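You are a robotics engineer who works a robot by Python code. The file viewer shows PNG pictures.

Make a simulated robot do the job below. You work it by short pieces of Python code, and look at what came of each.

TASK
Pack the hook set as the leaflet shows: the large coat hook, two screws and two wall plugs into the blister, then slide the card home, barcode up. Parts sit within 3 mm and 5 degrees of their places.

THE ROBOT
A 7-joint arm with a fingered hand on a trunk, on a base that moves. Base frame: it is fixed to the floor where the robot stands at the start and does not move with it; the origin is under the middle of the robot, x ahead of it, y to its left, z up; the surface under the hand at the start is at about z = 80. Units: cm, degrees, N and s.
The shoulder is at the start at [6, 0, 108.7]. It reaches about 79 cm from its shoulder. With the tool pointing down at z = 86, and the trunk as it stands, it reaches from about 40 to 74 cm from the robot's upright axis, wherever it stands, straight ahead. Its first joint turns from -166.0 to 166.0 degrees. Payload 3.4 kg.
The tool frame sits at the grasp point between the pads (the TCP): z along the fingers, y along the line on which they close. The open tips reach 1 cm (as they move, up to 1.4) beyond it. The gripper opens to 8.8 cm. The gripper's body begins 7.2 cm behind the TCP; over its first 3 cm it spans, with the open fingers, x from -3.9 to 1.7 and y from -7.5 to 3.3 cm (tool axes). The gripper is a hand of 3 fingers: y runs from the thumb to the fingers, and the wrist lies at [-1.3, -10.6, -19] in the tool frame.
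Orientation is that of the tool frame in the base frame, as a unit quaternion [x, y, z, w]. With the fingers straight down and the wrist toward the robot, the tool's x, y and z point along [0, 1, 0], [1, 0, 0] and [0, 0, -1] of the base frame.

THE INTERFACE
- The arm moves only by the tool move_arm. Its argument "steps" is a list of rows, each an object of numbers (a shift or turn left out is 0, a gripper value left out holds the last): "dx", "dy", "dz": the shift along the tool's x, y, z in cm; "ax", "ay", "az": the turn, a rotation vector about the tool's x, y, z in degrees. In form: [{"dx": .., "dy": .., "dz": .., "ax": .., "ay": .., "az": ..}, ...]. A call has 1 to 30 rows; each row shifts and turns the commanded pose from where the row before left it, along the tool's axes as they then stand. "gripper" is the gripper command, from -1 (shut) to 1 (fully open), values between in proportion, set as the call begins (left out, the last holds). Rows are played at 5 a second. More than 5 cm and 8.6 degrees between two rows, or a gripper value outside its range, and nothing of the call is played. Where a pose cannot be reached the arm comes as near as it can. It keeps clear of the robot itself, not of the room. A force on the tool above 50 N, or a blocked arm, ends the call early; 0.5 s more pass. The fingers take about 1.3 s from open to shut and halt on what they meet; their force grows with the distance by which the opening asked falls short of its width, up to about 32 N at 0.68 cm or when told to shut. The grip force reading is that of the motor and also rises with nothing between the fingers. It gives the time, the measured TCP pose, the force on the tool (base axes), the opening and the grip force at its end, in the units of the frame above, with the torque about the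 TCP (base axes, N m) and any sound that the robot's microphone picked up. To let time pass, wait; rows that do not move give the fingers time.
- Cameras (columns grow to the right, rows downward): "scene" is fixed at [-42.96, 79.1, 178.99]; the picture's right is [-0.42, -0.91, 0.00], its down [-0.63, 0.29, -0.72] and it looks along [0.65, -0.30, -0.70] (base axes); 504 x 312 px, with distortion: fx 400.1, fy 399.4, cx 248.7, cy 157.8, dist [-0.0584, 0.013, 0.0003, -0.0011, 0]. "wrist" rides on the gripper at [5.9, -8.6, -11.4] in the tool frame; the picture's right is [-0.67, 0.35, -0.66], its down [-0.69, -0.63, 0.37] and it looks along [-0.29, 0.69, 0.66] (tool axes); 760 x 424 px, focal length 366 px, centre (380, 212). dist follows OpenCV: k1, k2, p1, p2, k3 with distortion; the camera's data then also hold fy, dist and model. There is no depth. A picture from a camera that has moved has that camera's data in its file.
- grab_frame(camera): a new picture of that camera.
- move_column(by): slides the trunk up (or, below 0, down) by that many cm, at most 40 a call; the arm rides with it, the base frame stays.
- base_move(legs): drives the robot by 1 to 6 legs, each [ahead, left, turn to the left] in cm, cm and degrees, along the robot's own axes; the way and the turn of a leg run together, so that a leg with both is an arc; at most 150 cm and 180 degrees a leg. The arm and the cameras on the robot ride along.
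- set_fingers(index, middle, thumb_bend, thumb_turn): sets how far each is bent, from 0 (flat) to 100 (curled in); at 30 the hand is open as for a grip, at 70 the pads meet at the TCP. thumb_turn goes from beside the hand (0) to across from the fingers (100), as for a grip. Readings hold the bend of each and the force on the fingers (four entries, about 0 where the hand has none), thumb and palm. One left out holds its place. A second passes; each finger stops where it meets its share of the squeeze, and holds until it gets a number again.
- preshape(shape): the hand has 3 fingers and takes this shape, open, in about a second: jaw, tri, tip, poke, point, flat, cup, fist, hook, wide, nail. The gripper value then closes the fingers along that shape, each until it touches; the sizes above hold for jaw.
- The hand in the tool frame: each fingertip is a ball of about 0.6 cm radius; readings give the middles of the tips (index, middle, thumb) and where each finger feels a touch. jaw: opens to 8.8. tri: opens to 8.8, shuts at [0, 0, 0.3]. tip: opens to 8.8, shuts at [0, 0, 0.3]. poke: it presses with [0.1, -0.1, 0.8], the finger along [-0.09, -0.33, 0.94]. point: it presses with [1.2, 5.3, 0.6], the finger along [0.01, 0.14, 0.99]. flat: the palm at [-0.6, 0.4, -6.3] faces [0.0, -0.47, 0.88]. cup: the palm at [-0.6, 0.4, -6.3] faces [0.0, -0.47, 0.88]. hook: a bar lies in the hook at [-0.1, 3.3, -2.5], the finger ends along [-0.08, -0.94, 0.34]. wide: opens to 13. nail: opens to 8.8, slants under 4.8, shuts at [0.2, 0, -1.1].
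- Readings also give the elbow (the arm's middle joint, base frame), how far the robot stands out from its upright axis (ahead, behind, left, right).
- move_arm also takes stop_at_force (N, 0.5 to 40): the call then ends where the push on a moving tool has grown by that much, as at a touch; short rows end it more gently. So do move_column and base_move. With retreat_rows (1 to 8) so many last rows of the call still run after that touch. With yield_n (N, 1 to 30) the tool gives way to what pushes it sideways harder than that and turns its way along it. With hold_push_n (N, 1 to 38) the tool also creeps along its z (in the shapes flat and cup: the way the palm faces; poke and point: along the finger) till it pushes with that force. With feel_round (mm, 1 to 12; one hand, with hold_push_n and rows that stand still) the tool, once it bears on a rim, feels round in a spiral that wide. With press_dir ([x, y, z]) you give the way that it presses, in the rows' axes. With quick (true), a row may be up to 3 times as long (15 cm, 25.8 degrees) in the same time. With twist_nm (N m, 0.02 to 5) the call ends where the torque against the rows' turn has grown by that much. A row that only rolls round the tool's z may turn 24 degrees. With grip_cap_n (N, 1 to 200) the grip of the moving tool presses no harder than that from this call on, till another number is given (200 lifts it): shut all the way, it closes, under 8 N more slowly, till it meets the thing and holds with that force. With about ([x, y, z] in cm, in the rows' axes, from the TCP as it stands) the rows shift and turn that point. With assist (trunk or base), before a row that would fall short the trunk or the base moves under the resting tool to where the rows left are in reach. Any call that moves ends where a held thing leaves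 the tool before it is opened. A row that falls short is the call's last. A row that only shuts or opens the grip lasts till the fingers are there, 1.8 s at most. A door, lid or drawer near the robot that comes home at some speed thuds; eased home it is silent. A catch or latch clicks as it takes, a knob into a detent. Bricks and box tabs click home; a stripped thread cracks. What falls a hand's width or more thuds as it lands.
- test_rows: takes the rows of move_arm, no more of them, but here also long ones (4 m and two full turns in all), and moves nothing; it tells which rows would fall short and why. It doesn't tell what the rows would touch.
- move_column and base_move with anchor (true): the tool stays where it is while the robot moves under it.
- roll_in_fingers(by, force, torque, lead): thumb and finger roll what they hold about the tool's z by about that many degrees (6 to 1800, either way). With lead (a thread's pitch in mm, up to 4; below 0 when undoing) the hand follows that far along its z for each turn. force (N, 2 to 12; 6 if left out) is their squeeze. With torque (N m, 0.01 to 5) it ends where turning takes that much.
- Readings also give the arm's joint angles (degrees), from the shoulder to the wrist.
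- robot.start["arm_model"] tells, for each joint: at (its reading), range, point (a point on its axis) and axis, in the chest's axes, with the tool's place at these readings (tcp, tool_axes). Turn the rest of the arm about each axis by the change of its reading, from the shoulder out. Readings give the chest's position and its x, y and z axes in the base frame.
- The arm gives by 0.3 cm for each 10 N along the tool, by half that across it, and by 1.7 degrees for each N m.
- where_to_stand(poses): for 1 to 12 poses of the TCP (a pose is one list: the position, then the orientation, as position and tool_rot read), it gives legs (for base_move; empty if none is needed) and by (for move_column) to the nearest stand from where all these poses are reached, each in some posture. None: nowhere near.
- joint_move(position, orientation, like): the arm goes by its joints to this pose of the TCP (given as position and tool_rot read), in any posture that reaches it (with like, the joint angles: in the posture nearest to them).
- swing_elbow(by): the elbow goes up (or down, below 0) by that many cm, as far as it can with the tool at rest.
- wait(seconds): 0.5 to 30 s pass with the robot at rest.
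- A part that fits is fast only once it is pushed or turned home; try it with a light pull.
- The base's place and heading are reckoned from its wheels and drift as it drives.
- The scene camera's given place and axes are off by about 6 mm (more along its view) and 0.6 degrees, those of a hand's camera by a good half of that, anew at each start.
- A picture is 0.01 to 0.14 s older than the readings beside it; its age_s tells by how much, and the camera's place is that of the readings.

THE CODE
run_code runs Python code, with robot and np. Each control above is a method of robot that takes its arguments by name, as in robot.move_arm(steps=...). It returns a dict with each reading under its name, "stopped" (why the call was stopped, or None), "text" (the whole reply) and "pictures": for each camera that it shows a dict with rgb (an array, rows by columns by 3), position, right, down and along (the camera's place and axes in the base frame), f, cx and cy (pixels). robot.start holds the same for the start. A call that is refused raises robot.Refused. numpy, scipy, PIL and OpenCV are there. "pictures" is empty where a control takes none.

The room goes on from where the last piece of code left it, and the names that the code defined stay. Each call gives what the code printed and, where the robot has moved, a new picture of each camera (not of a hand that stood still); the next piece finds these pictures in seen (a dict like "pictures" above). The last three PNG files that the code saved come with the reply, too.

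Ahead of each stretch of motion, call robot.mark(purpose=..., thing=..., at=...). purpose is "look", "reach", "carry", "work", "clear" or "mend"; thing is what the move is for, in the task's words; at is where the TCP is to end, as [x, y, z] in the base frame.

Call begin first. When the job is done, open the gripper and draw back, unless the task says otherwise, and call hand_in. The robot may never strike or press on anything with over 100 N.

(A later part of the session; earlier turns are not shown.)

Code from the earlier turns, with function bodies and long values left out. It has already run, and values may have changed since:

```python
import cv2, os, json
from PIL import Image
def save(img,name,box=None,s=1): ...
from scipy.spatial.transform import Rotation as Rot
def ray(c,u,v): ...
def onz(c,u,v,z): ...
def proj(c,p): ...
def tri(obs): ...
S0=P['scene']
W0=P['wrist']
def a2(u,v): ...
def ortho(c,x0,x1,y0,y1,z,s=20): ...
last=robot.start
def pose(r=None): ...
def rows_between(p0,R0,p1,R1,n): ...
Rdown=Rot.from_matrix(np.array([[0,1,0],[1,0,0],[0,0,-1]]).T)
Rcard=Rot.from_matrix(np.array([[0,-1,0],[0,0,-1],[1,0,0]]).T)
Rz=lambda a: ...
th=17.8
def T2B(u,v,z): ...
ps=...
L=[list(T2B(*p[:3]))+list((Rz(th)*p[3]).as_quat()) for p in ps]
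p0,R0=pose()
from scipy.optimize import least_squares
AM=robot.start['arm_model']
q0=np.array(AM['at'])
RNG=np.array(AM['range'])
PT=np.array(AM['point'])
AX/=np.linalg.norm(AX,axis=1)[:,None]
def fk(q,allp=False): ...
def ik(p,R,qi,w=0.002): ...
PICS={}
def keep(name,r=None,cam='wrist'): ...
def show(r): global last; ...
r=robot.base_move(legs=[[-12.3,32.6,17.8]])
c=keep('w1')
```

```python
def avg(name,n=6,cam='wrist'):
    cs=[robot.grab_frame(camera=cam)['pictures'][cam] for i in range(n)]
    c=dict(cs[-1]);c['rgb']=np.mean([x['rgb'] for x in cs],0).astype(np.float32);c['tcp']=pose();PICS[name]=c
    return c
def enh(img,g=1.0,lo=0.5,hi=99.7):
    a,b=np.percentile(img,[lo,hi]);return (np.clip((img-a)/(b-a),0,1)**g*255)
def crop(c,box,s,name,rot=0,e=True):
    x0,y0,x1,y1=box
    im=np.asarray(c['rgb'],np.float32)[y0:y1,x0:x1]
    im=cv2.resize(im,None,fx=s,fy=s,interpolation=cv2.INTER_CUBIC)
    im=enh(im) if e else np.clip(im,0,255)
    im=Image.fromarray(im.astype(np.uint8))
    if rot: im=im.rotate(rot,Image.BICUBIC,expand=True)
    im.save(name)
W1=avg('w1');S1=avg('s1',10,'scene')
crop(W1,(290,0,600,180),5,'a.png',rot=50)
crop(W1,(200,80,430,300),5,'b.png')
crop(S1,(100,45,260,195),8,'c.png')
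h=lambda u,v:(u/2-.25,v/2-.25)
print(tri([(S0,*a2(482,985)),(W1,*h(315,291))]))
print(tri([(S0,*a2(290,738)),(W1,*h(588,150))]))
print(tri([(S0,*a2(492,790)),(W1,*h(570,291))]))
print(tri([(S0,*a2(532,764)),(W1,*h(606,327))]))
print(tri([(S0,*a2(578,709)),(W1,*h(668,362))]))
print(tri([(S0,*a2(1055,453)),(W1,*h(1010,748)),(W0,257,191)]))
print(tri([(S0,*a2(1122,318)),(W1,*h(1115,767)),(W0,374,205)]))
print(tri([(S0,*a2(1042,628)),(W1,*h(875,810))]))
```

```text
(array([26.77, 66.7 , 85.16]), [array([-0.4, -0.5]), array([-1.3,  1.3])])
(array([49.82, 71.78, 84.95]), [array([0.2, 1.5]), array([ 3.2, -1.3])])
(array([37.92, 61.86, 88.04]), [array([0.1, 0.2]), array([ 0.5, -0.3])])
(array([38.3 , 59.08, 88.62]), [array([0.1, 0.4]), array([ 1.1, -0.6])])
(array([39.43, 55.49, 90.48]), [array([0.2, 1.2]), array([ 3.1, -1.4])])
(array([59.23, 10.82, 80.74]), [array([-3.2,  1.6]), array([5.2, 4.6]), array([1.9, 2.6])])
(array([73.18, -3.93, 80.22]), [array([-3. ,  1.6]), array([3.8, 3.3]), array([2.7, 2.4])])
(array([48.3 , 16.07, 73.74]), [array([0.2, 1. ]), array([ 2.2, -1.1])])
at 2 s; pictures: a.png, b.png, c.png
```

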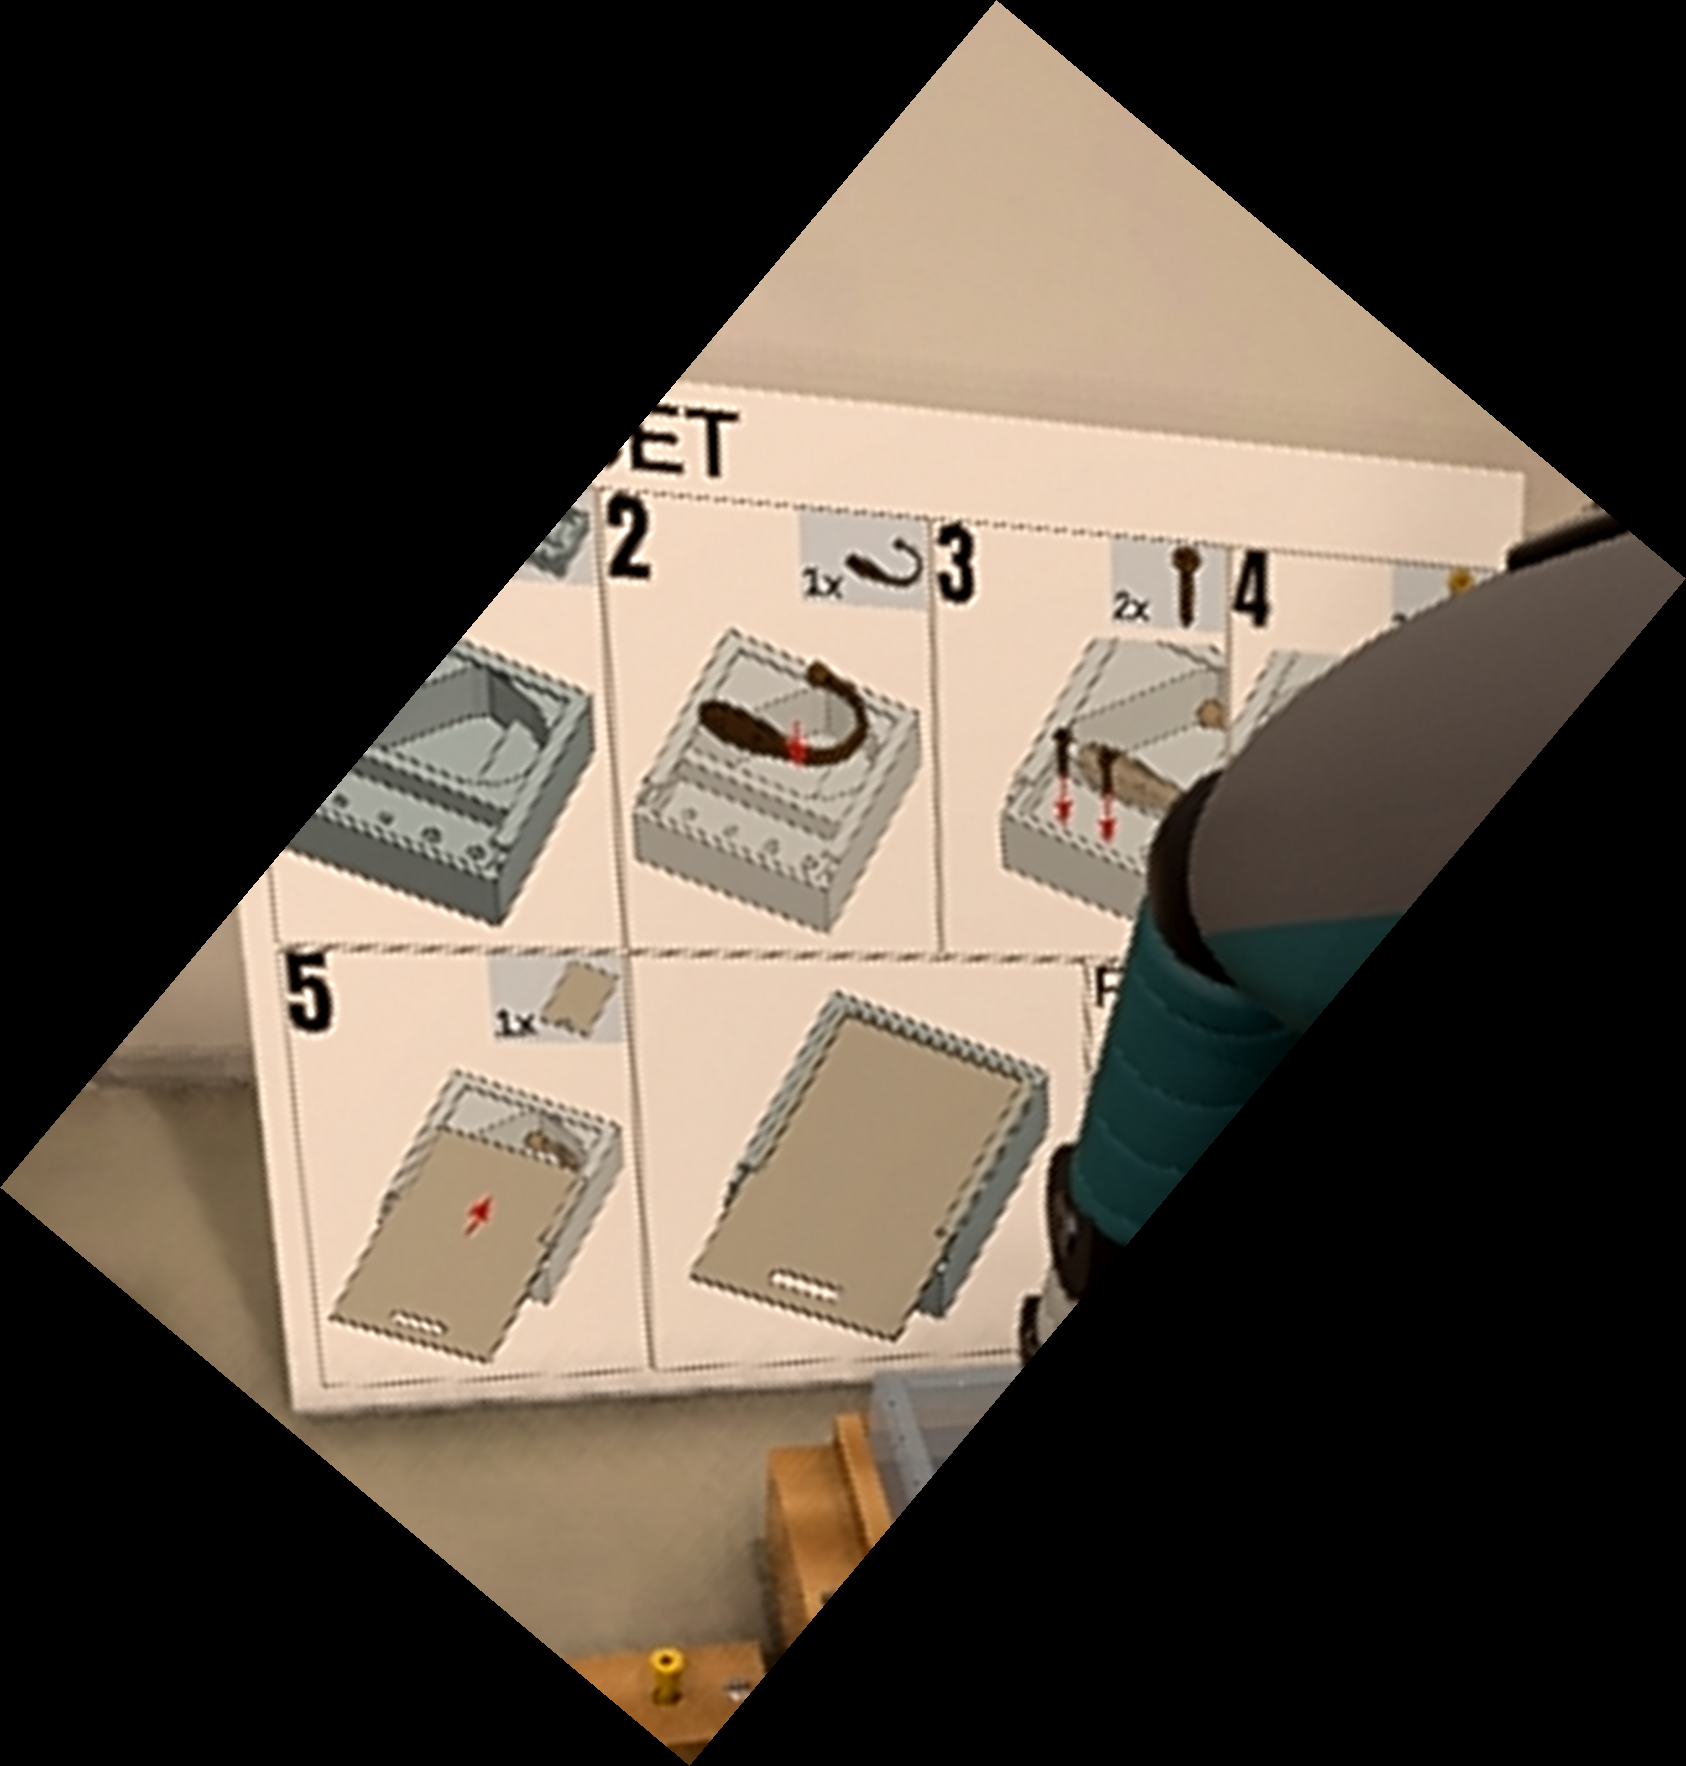

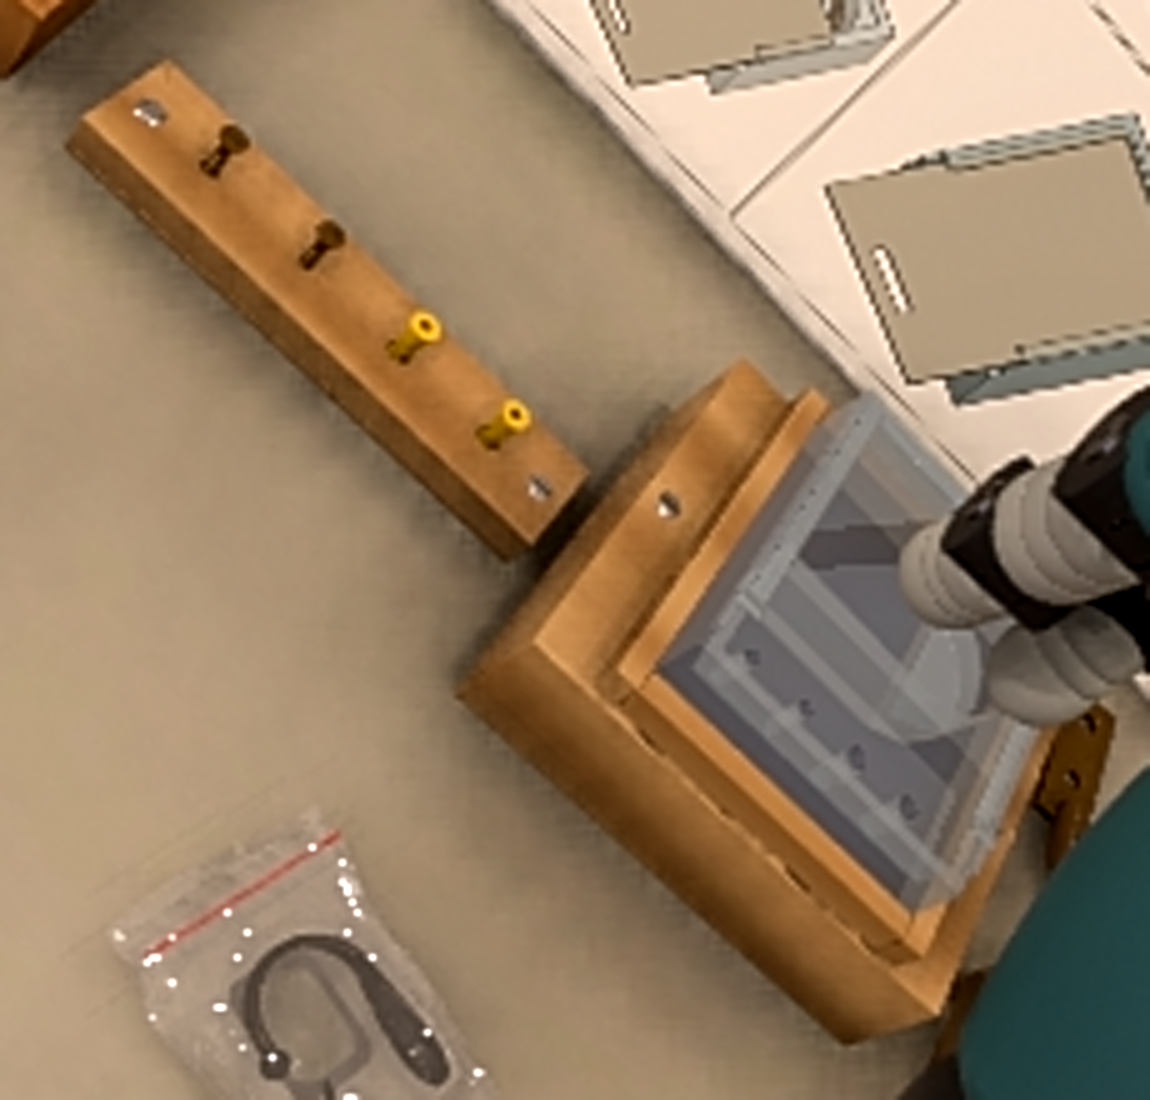

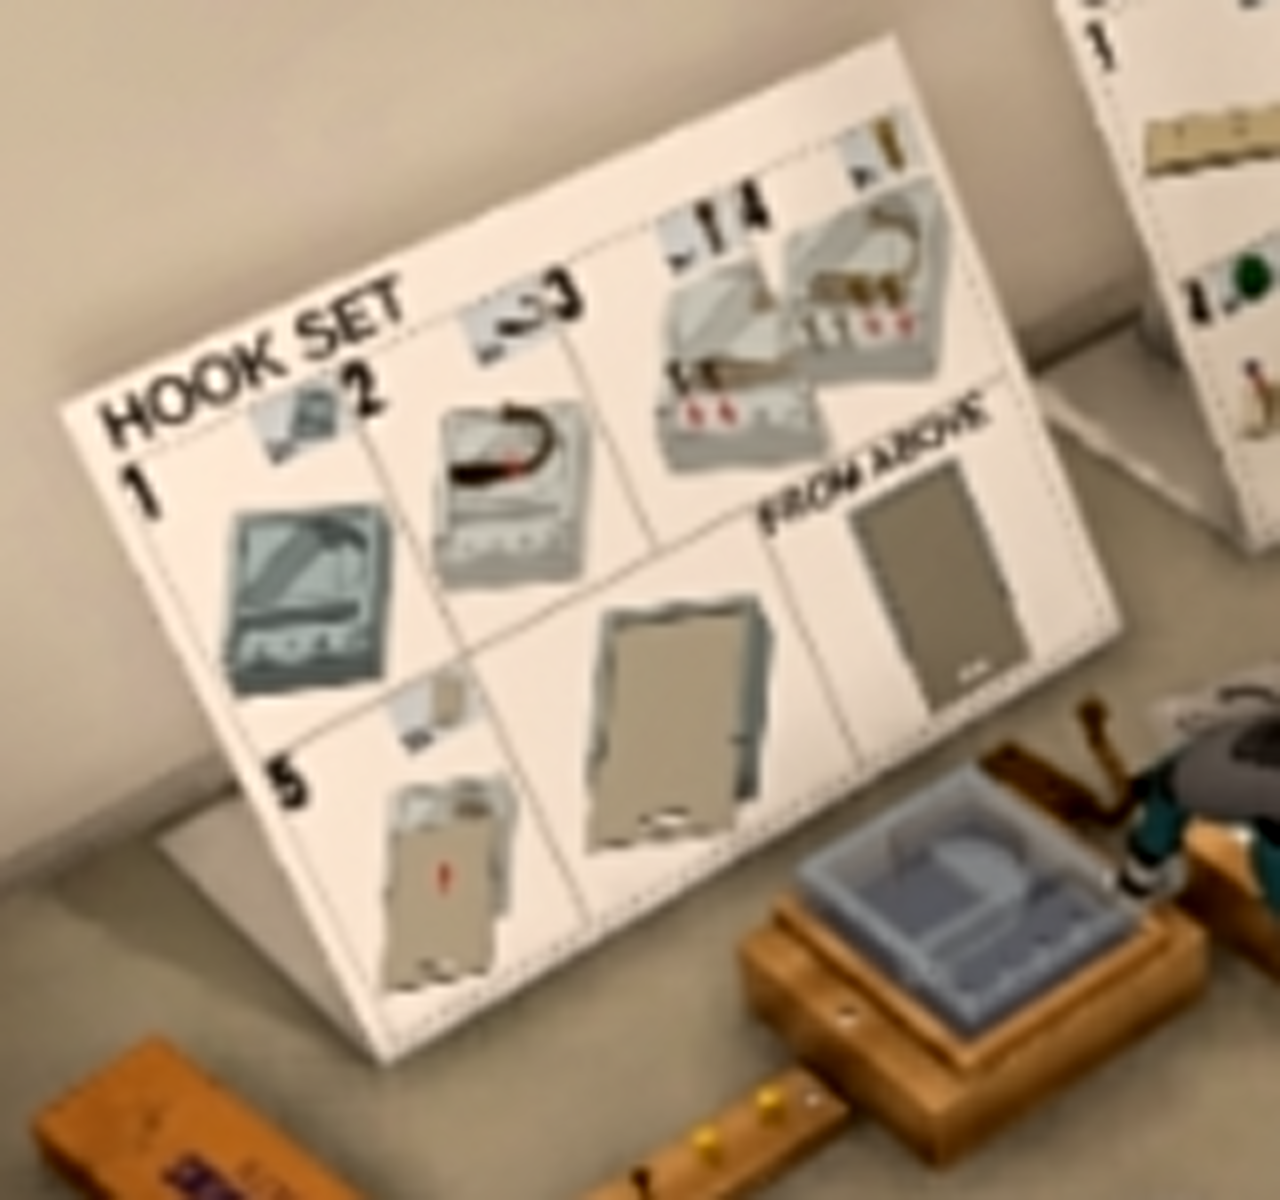

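```python
b2=lambda u,v:(200+u/5-.4,80+v/5-.4)
def B2T(p): return Rz(-th).apply(p)
for n,(u,v,z) in dict(nestFL_bot=(457,693,80),nestFR_bot=(845,1045,80),rackFL=(67,145,80),rackFR=(505,560,80),s1=(232,141,83),s2=(329,236,83),p1=(425,327,83),p2=(515,415,83),h1=(750,657,85),h2=(808,708,85),h3=(857,755,85),h4=(908,803,85),blFL=(692,660,86.5),blBL=(868,388,86.5),blFR=(965,895,86.5)).items():
    p=onz(W1,*b2(u,v),z);print(n,p,B2T(p))
for n,(u,v,z) in dict(ball=(315,291,80.6),plate_end=(180,295,80.8),neck=(275,355,80.6),bend=(352,335,80.6)).items():
    p=onz(W1,*h(u,v),z);print(n,p,B2T(p))
print(B2T(pose()[0]),B2T([-16.84,31.58,0]))
save(ortho(W1,15,60,35,85,80.5,20),'a.png')
```

```text
nestFL_bot [39.05 54.91 80.  ] [53.96 40.34 80.  ]
nestFR_bot [43.62 40.77 80.  ] [53.99 25.48 80.  ]
rackFL [38.26 71.7  80.  ] [58.35 56.57 80.  ]
rackFR [42.85 57.42 80.  ] [58.35 41.57 80.  ]
s1 [40.31 69.45 83.  ] [59.61 53.81 83.  ]
s2 [41.28 66.43 83.  ] [59.61 50.63 83.  ]
p1 [42.34 63.39 83.  ] [59.69 47.41 83.  ]
p2 [43.33 60.35 83.  ] [59.7  44.22 83.  ]
h1 [43.85 51.59 85.  ] [57.52 35.72 85.  ]
h2 [44.65 49.6  85.  ] [57.67 33.58 85.  ]
h3 [45.26 47.78 85.  ] [57.7  31.66 85.  ]
h4 [45.93 45.86 85.  ] [57.75 29.62 85.  ]
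blFL [40.63 52.36 86.5 ] [54.69 37.43 86.5 ]
blBL [52.39 56.26 86.5 ] [67.08 37.56 86.5 ]
blFR [44.3  43.29 86.5 ] [55.41 27.67 86.5 ]
ball [29.24 68.69 80.6 ] [48.84 56.47 80.6 ]
plate_end [23.53 70.09 80.8 ] [43.83 59.54 80.8 ]
neck [25.66 66.03 80.6 ] [44.62 55.03 80.6 ]
bend [29.58 65.81 80.6 ] [48.28 53.61 80.6 ]
[ 33.87  41.08 108.09] [-6.38 35.22  0.  ]
at 2 s; pictures: a.png
```

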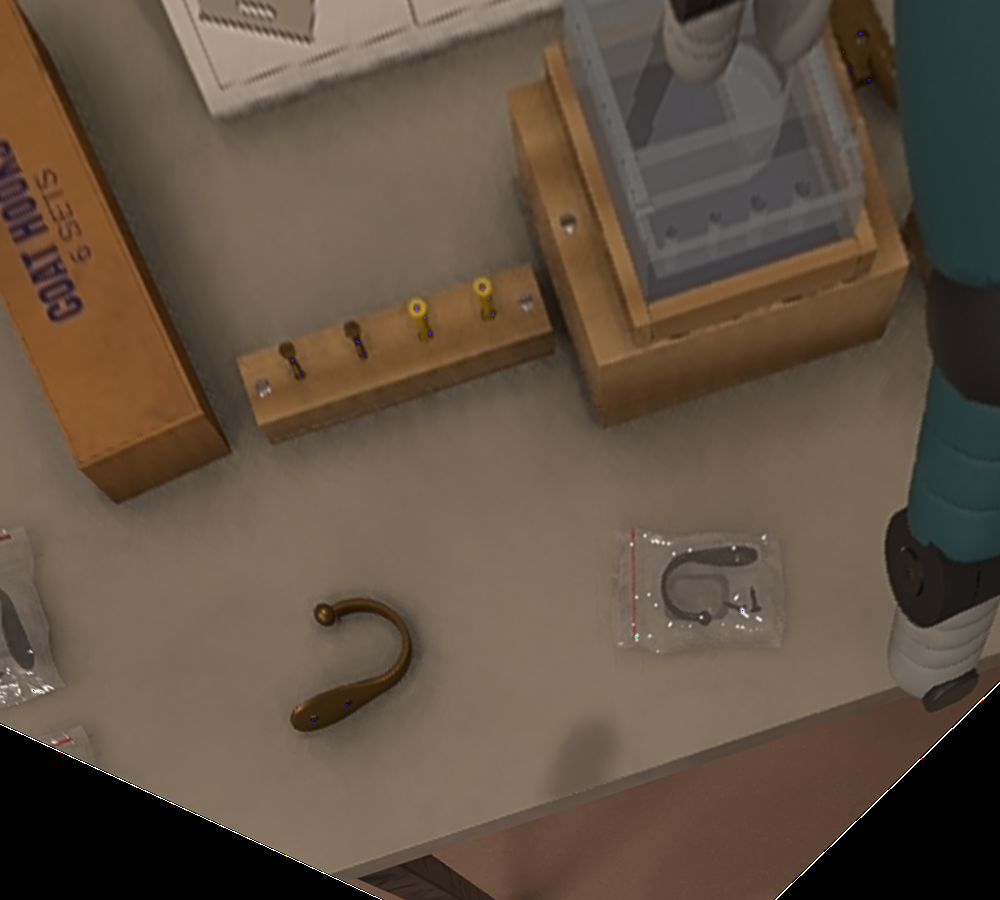

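```python
from scipy.spatial.transform import Slerp
RT=Rz(th)
def TP(r=None):
    p,R=pose(r);return RT.inv().apply(p),RT.inv()*R
CMD=[None]
def path_rows(p0,R0,wps,step=3.0,ang=6.5,blend=3.0,ease=True):
    # wps: list of (p,R) in T frame; corners are rounded
    Pn=[np.array(p0,float)]+[np.array(w[0],float) for w in wps];Rn=[R0]+[w[1] for w in wps]
    seg=[max(np.linalg.norm(Pn[i+1]-Pn[i])/step,np.degrees((Rn[i].inv()*Rn[i+1]).magnitude())/ang,1e-4) for i in range(len(wps))]
    S=np.r_[0,np.cumsum(seg)];sl=Slerp(S,Rot.concatenate(Rn));Pn=np.array(Pn)
    def pos(s):
        p=np.array([np.interp(s,S,Pn[:,k]) for k in range(3)])
        for i in range(1,len(S)-1):
            la=np.linalg.norm(Pn[i]-Pn[i-1]);lb=np.linalg.norm(Pn[i+1]-Pn[i])
            if la<1e-6 or lb<1e-6: continue
            b=min(blend/la*seg[i-1],blend/lb*seg[i],seg[i-1]/2,seg[i]/2)
            if b>0 and abs(s-S[i])<b:
                t=(s-S[i]+b)/(2*b);A=Pn[i]+(Pn[i-1]-Pn[i])*b/seg[i-1];B=Pn[i]+(Pn[i+1]-Pn[i])*b/seg[i]
                p=(1-t)**2*A+2*t*(1-t)*Pn[i]+t*t*B
        return p
    n=int(np.ceil(S[-1]-1e-6));n=max(n,1)
    if ease and n>=3:
        w=np.r_[0.5,np.ones(n-1),0.5]
    else: w=np.ones(n)
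    ss=np.minimum(np.cumsum(w)/w.sum()*S[-1],S[-1])
    rows=[];pp=Pn[0];Rp=R0
    for s in ss:
        p=pos(s);R=sl(s);rows+=rows_between(pp,Rp,p,R,1);pp=p;Rp=R
    return rows
def st(r):
    global last
    last=r;p,R=TP(r)
    e=np.degrees((R*Rdown.inv()).as_rotvec())
    print('T',p,'rot',e,'F',RT.inv().apply(r['wrist_force']),'tq',RT.inv().apply(r['torque']),'gap',r['finger_gap'],'grip',r['grasp_force'],'ff',r['finger forces'],'stopped',r['stopped'],'t',r['clock'])
    print('  q',r['joint angles'],'tips',r['fingertips'],'chest',r['chest position'])
    extra=[l for l in r['text'].split('\n') if not any(l.startswith(k) for k in ['clock','position','tool_rot','wrist_force','finger_gap','grasp_force','finger forces','fingertips','joint angles','robot x','chest','stands out','elbow','trunk travel','bend','shape','torque'])]
    if extra: print('  ',extra)
def go(wps,step=3.0,ang=6.5,blend=3.0,frm=None,test=False,ease=True,**kw):
    p0,R0=frm if frm is not None else (CMD[0] if CMD[0] is not None else TP())
    rows=path_rows(p0,R0,wps,step,ang,blend,ease)
    if test:
        print(len(rows),robot.test_rows(steps=rows)['text']);return
    r=robot.move_arm(steps=rows,**kw);st(r)
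    CMD[0]=None if r['stopped'] else (np.array(wps[-1][0],float),wps[-1][1])
    return r
def mark(purpose,thing,p): robot.mark(purpose=purpose,thing=thing,at=[float(x) for x in RT.apply(p)])
def camT(c):
    c=dict(c)
    for k in ['position','right','down','along']: c[k]=RT.inv().apply(np.array(c[k],float))
    return c
def snap(name,n=6):
    c=camT(avg(name,n));c['tcp']=TP();PICS[name]=c;return c
W1=camT(W1);W1['tcp']=TP();PICS['w1']=W1
tgt=[56.5,30.5,94.5]
mark('look','blister',tgt)
go([(tgt,Rdown)],step=3.5)
W2=snap('w2');crop(W2,(0,0,760,424),2,'a.png',e=False)
```

```text
T [56.51 30.53 94.24] rot [-0.11  0.35 -0.55] F [-0.02 -0.73  0.1 ] tq [ 0.01  0.01 -0.03] gap 8.75 grip 0.1 ff [0.0, 0.0, 0.0, 0.0, 0.0, 0.0] stopped None t 4.9
  q [-16.4, 42.4, -32.5, 84.5, 52.3, 28.5, -42.4] tips [[0.45, 4.94, 0.17], [-0.87, 4.94, 0.25], [-0.06, -5.0, 0.11]] chest [-16.92, 31.37, 108.59]
   ["joints allow a turn about the tool's z of: [90.0, -70.0]"]
at 5 s; pictures: scene, wrist, a.png
```

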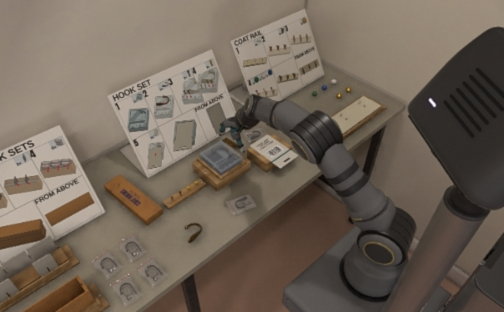

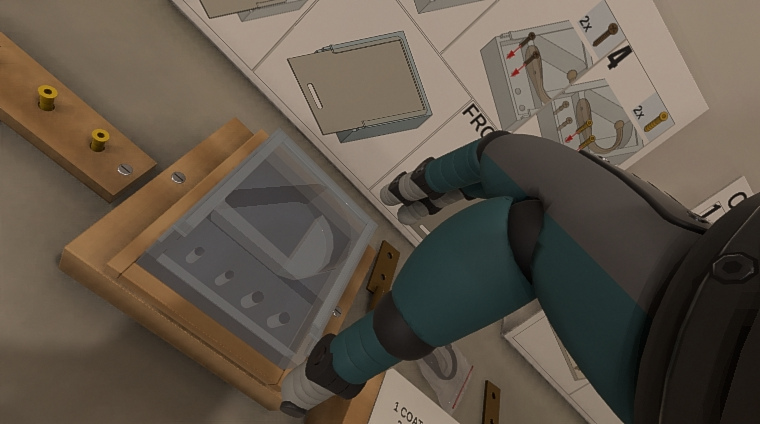

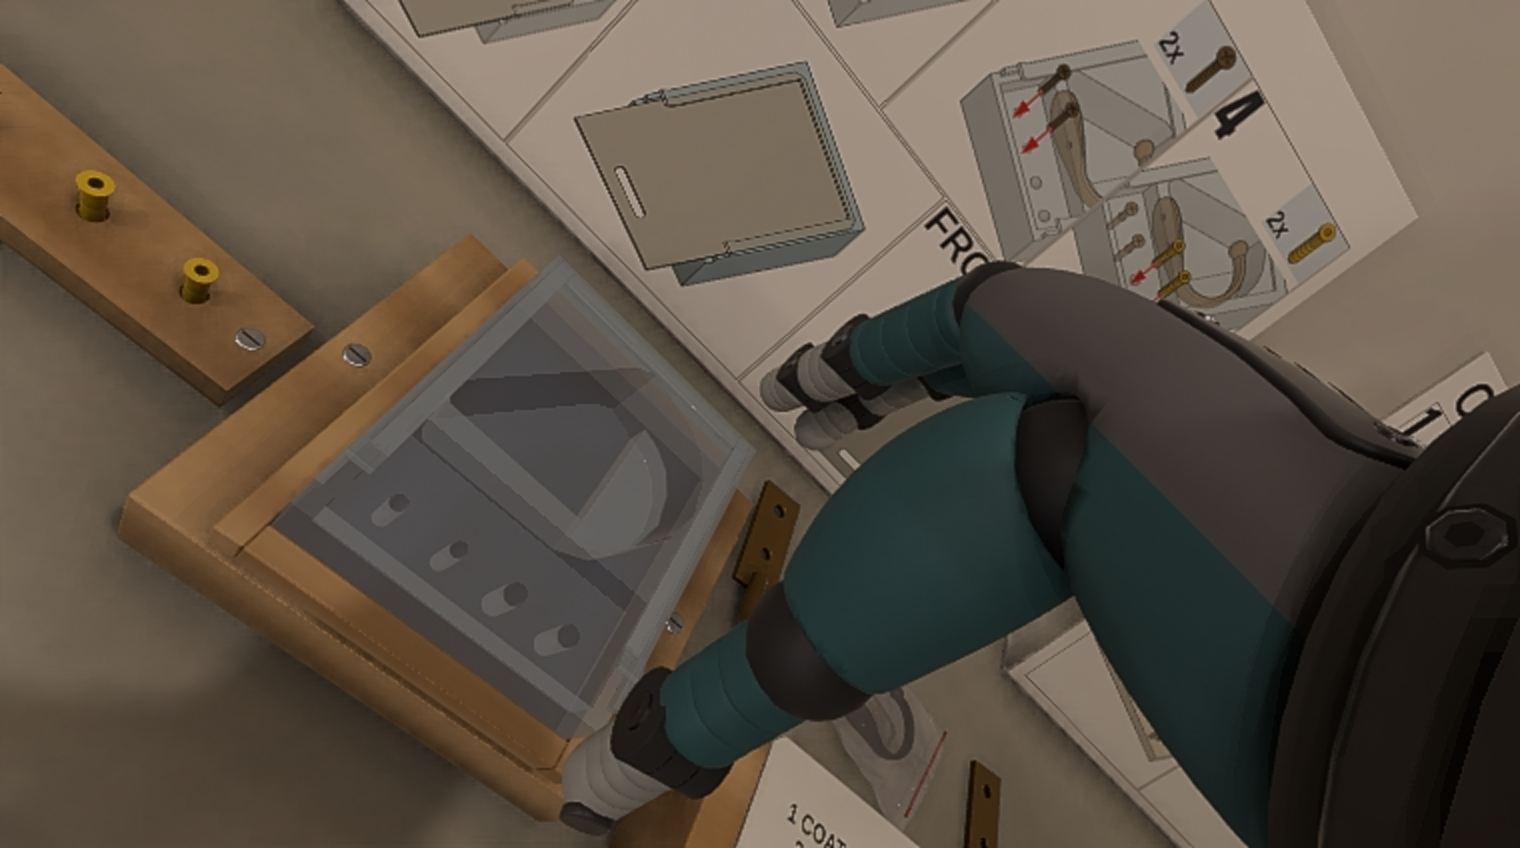

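```python
W2=snap('w2',16)
crop(W2,(120,115,390,385),5,'a.png')
crop(W2,(465,0,690,180),7,'b.png',rot=60)
crop(W2,(275,20,445,150),8,'c.png')
```

```text
at 5 s; pictures: a.png, b.png, c.png
```

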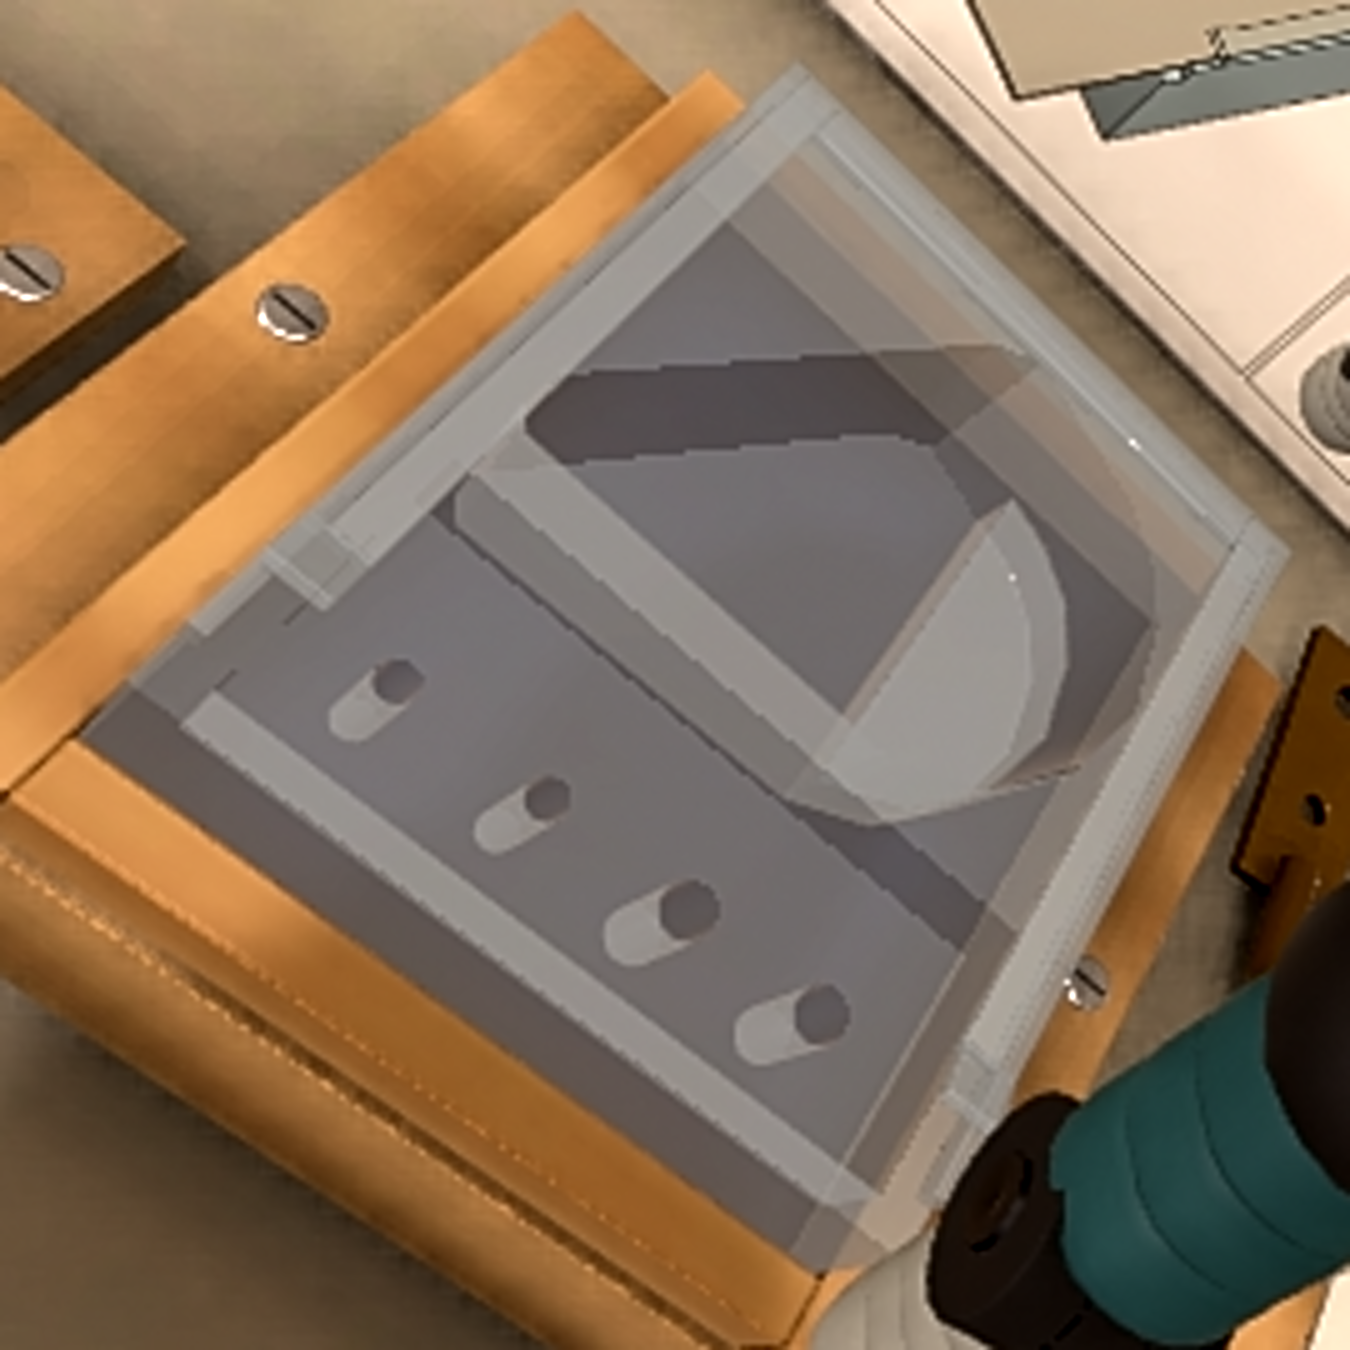

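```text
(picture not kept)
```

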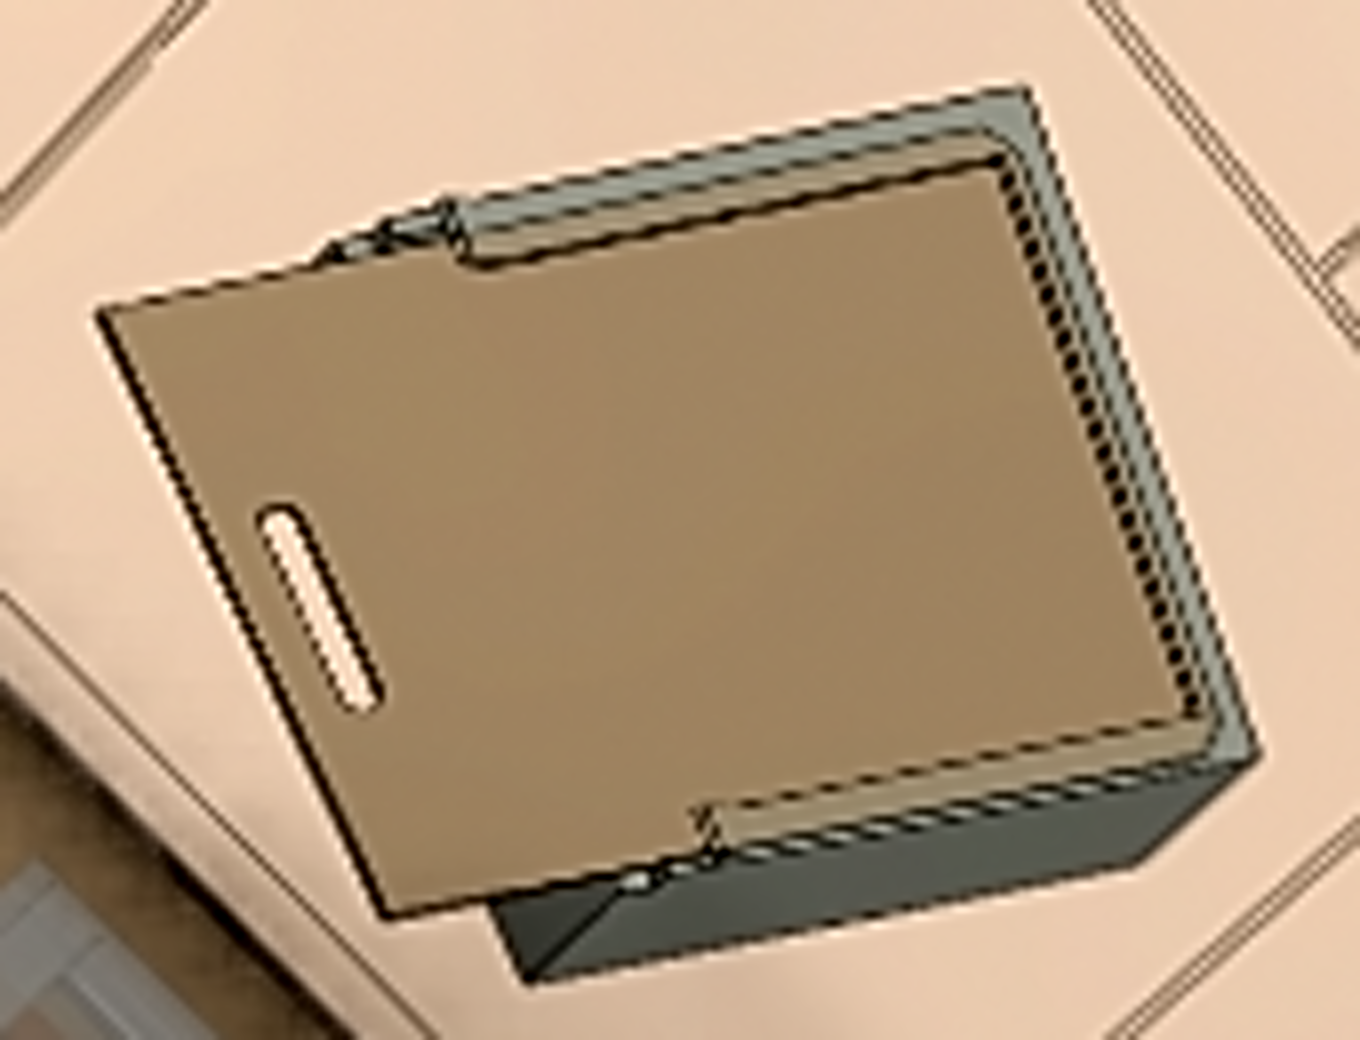

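```python
a5=lambda u,v:(120+(u+.5)/5-.5,115+(v+.5)/5-.5)
b2=lambda u,v:(200+(u+.5)/5-.5,80+(v+.5)/5-.5)
h=lambda u,v:((u+.5)/2-.5,(v+.5)/2-.5)
OB={
'nestscrew':[('w1',*b2(668,505)),('w2',*a5(292,312))],
'rackscrewR':[('w1',*b2(539,487)),('w2',*a5(27,272))],
'plug2':[('w1',*b2(515,414)),('w2',*h(201,270))],
'plug1':[('w1',*b2(425,326)),('w2',*h(95,183))],
'nestFLtop':[('w1',*b2(535,640)),('w2',*h(130,495))],
'nestBLtop':[('w1',*b2(744,358)),('w2',*a5(578,10))],
'rackBRtop':[('w1',*b2(590,472)),('w2',*a5(186,243))],
'blBL':[('w1',*b2(868,386)),('w2',*a5(802,62))],
'h1':[('w1',*b2(752,655)),('w2',*a5(398,682))],
'h2':[('w1',*b2(808,706)),('w2',*a5(548,797))],
'h3':[('w1',*b2(857,754)),('w2',*a5(690,910))],
'h4':[('w1',*b2(909,803)),('w2',*a5(822,1014))],
'leafL':[('w1',*h(693,245)),('w2',*h(508,140))],
}
for k,o in OB.items(): print(k,tri([(PICS[n],u,v) for n,u,v in o]))
def orthoT(c,u0,u1,v0,v1,z,s=80,name=None,grid=1.0,e=True):
    im=ortho(c,u0,u1,v0,v1,z,s).astype(np.float32)
    im=(enh(im) if e else np.clip(im,0,255)).astype(np.uint8).copy()
    if grid:
        for u in np.arange(np.ceil(u0),u1,grid):
            y=int(round((u1-u)*s));cv2.putText(im,'%g'%u,(2,y+4),0,0.45,(0,255,255),1)
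            for v in np.arange(np.ceil(v0),v1,grid):
                x=int(round((v1-v)*s));cv2.drawMarker(im,(x,y),(0,255,255),cv2.MARKER_CROSS,5,1)
        for v in np.arange(np.ceil(v0),v1,grid):
            x=int(round((v1-v)*s));cv2.putText(im,'%g'%v,(x-8,12),0,0.45,(0,255,255),1)
    if name: save(im,name)
    return im
orthoT(W2,52,70,25,41,86.5,70,'a.png');
```

```text
nestscrew (array([60.55, 39.56, 83.7 ]), [array([-0. ,  0.8]), array([-0.1, -1.8])])
rackscrewR (array([60.04, 42.22, 81.14]), [array([-0. ,  0.8]), array([-0. , -1.7])])
plug2 (array([59.99, 44.15, 82.61]), [array([-0.1,  0.7]), array([ 0.1, -1.7])])
plug1 (array([59.93, 47.39, 82.68]), [array([-0.1,  0.6]), array([ 0.1, -1.4])])
nestFLtop (array([53.76, 40.22, 83.94]), [array([0.2, 1. ]), array([-0.6, -2.7])])
nestBLtop (array([67.43, 40.38, 83.49]), [array([-0.1,  0.4]), array([ 0.2, -0.9])])
rackBRtop (array([61.72, 41.41, 81.23]), [array([-0. ,  0.8]), array([ 0. , -1.7])])
blBL (array([66.99, 37.57, 86.52]), [array([-0.2,  0.6]), array([ 0.3, -1.2])])
h1 (array([56.95, 35.76, 85.59]), [array([0.3, 1.3]), array([-0.9, -3.1])])
h2 (array([56.87, 33.78, 85.81]), [array([0.5, 1.2]), array([-1.1, -2.8])])
h3 (array([56.87, 31.82, 85.82]), [array([0.9, 1.5]), array([-2. , -3.6])])
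h4 (array([56.74, 29.91, 86.06]), [array([1. , 1.3]), array([-2.3, -3.1])])
leafL (array([75.5 , 43.15, 80.69]), [array([-0.1,  0.2]), array([ 0.2, -0.5])])
at 5 s; pictures: a.png
```

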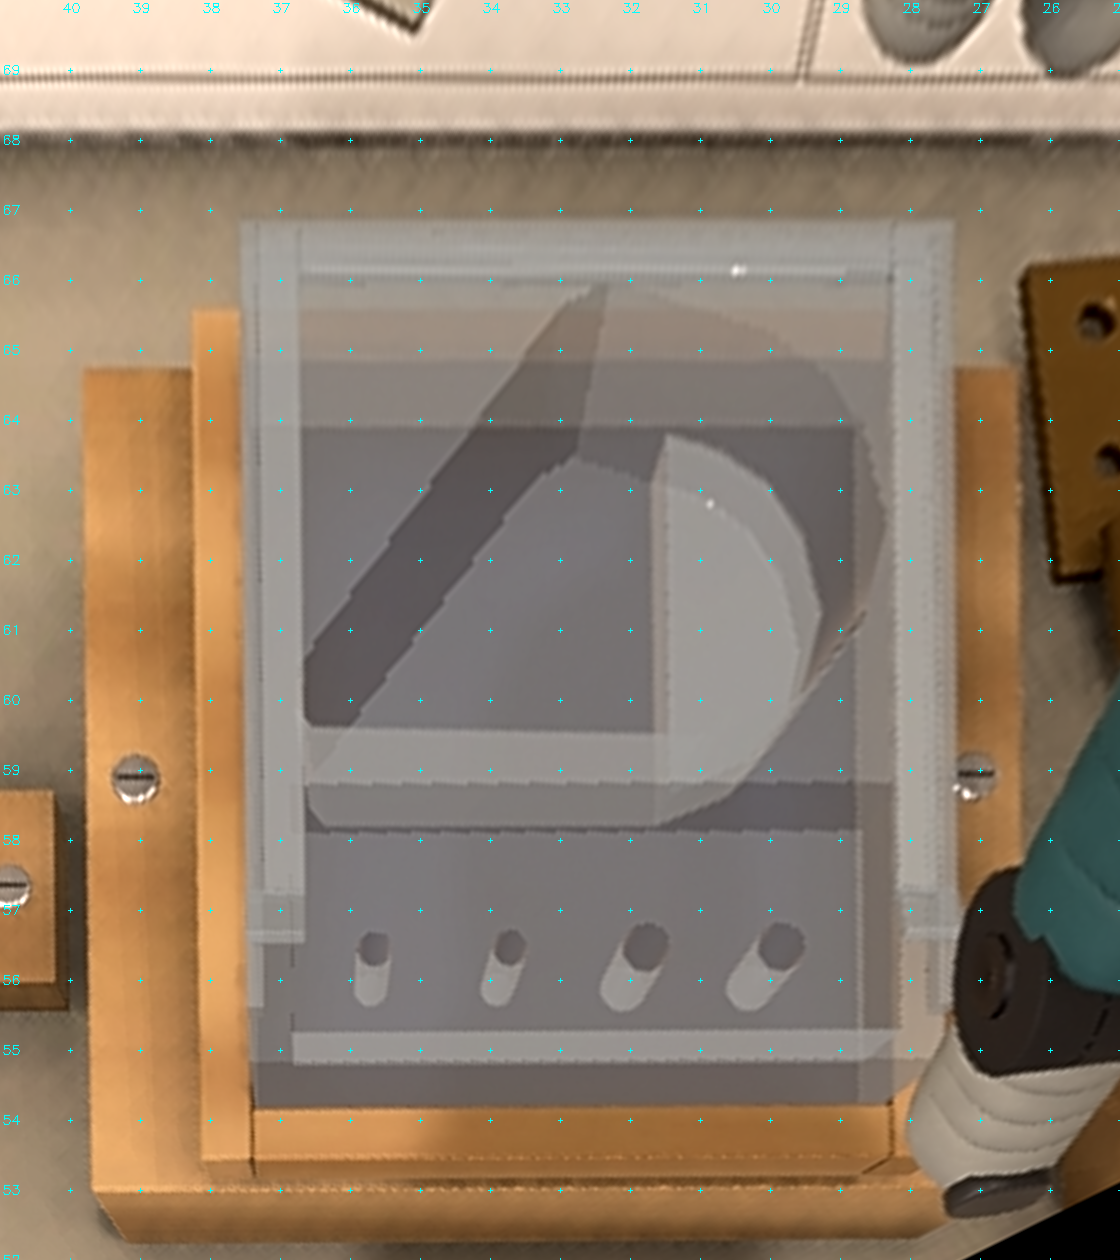

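```python
orthoT(W1,40,52,51,63,80.6,80,'a.png');
# leaflet rectified: plane through bottom edge, leaning back
def plane_img(c,O,ex,ey,w,hh,s):
    X,Y=np.meshgrid(np.arange(0,w,1/s),np.arange(hh,0,-1/s))
    pts=np.array(O)+X.reshape(-1,1)*np.array(ex)+Y.reshape(-1,1)*np.array(ey)
    uv=proj(c,pts).reshape(*X.shape,2).astype(np.float32)
    return cv2.remap(np.asarray(c['rgb'],np.float32),uv[...,0],uv[...,1],cv2.INTER_CUBIC)
print(tri([(W1,*h(1188,285)),(W2,*h(1417,216))]))
print(tri([(W1,*h(1076,202)),(W2,*h(1226,57))]))
print(tri([(W1,*h(731,235)),(W2,*h(575,118))]))
print(tri([(W1,*h(857,207)),(W2,*h(807,63))]))
```

```text
(array([ 87.49,  12.89, 106.78]), [array([0.2, 0.7]), array([-0.4, -1.4])])
(array([ 86.69,  24.56, 103.75]), [array([1., 1.]), array([-2. , -1.8])])
(array([76.63, 41.65, 83.49]), [array([-0.,  0.]), array([ 0.1, -0.1])])
(array([81.16, 36.29, 91.5 ]), [array([ 0.1, -0. ]), array([-0.2,  0.1])])
at 5 s; pictures: a.png
```

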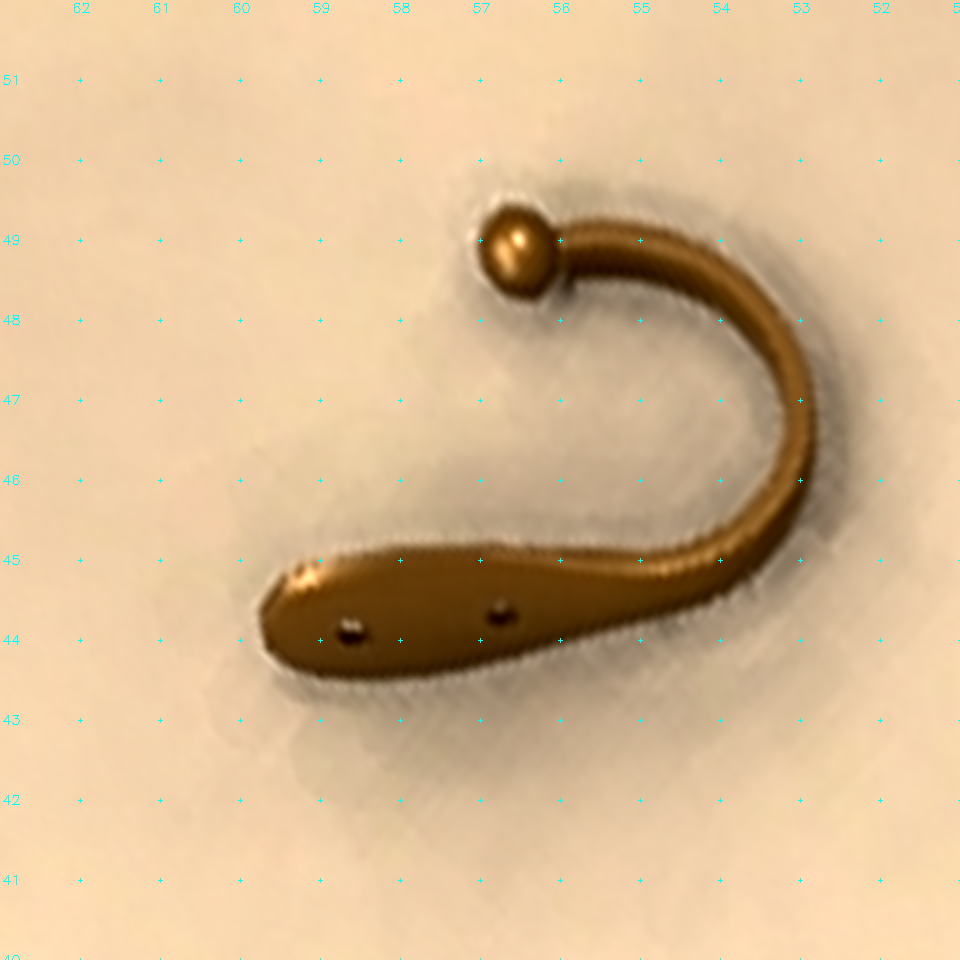

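```python
tgt=[43.5,55.0,88.5]
mark('reach','large coat hook',[44.3,57.3,81.9])
go([([49,45,94],Rz(4)*Rdown),(tgt,Rz(7.7)*Rdown)],step=3.5,blend=6,gripper=-0.4)
W3=snap('w3',10);crop(W3,(0,0,760,424),2,'a.png',e=False)
```

```text
T [43.55 54.9  88.31] rot [0.28 0.2  7.62] F [ 0.73 -0.02  0.6 ] tq [ 0.02 -0.02  0.02] gap 2.72 grip 0.1 ff [0.0, 0.0, 0.0, 0.1, 0.1, 0.1] stopped None t 8.2
  q [-57.9, 35.0, -35.0, 111.7, 45.5, 5.9, -18.0] tips [[0.56, 1.97, 0.26], [-0.83, 1.86, 0.32], [0.04, -2.0, 0.23]] chest [-17.03, 31.49, 108.71]
   ["joints allow a turn about the tool's z of: [130.0, -150.0]"]
at 8 s; pictures: scene, wrist, a.png
```

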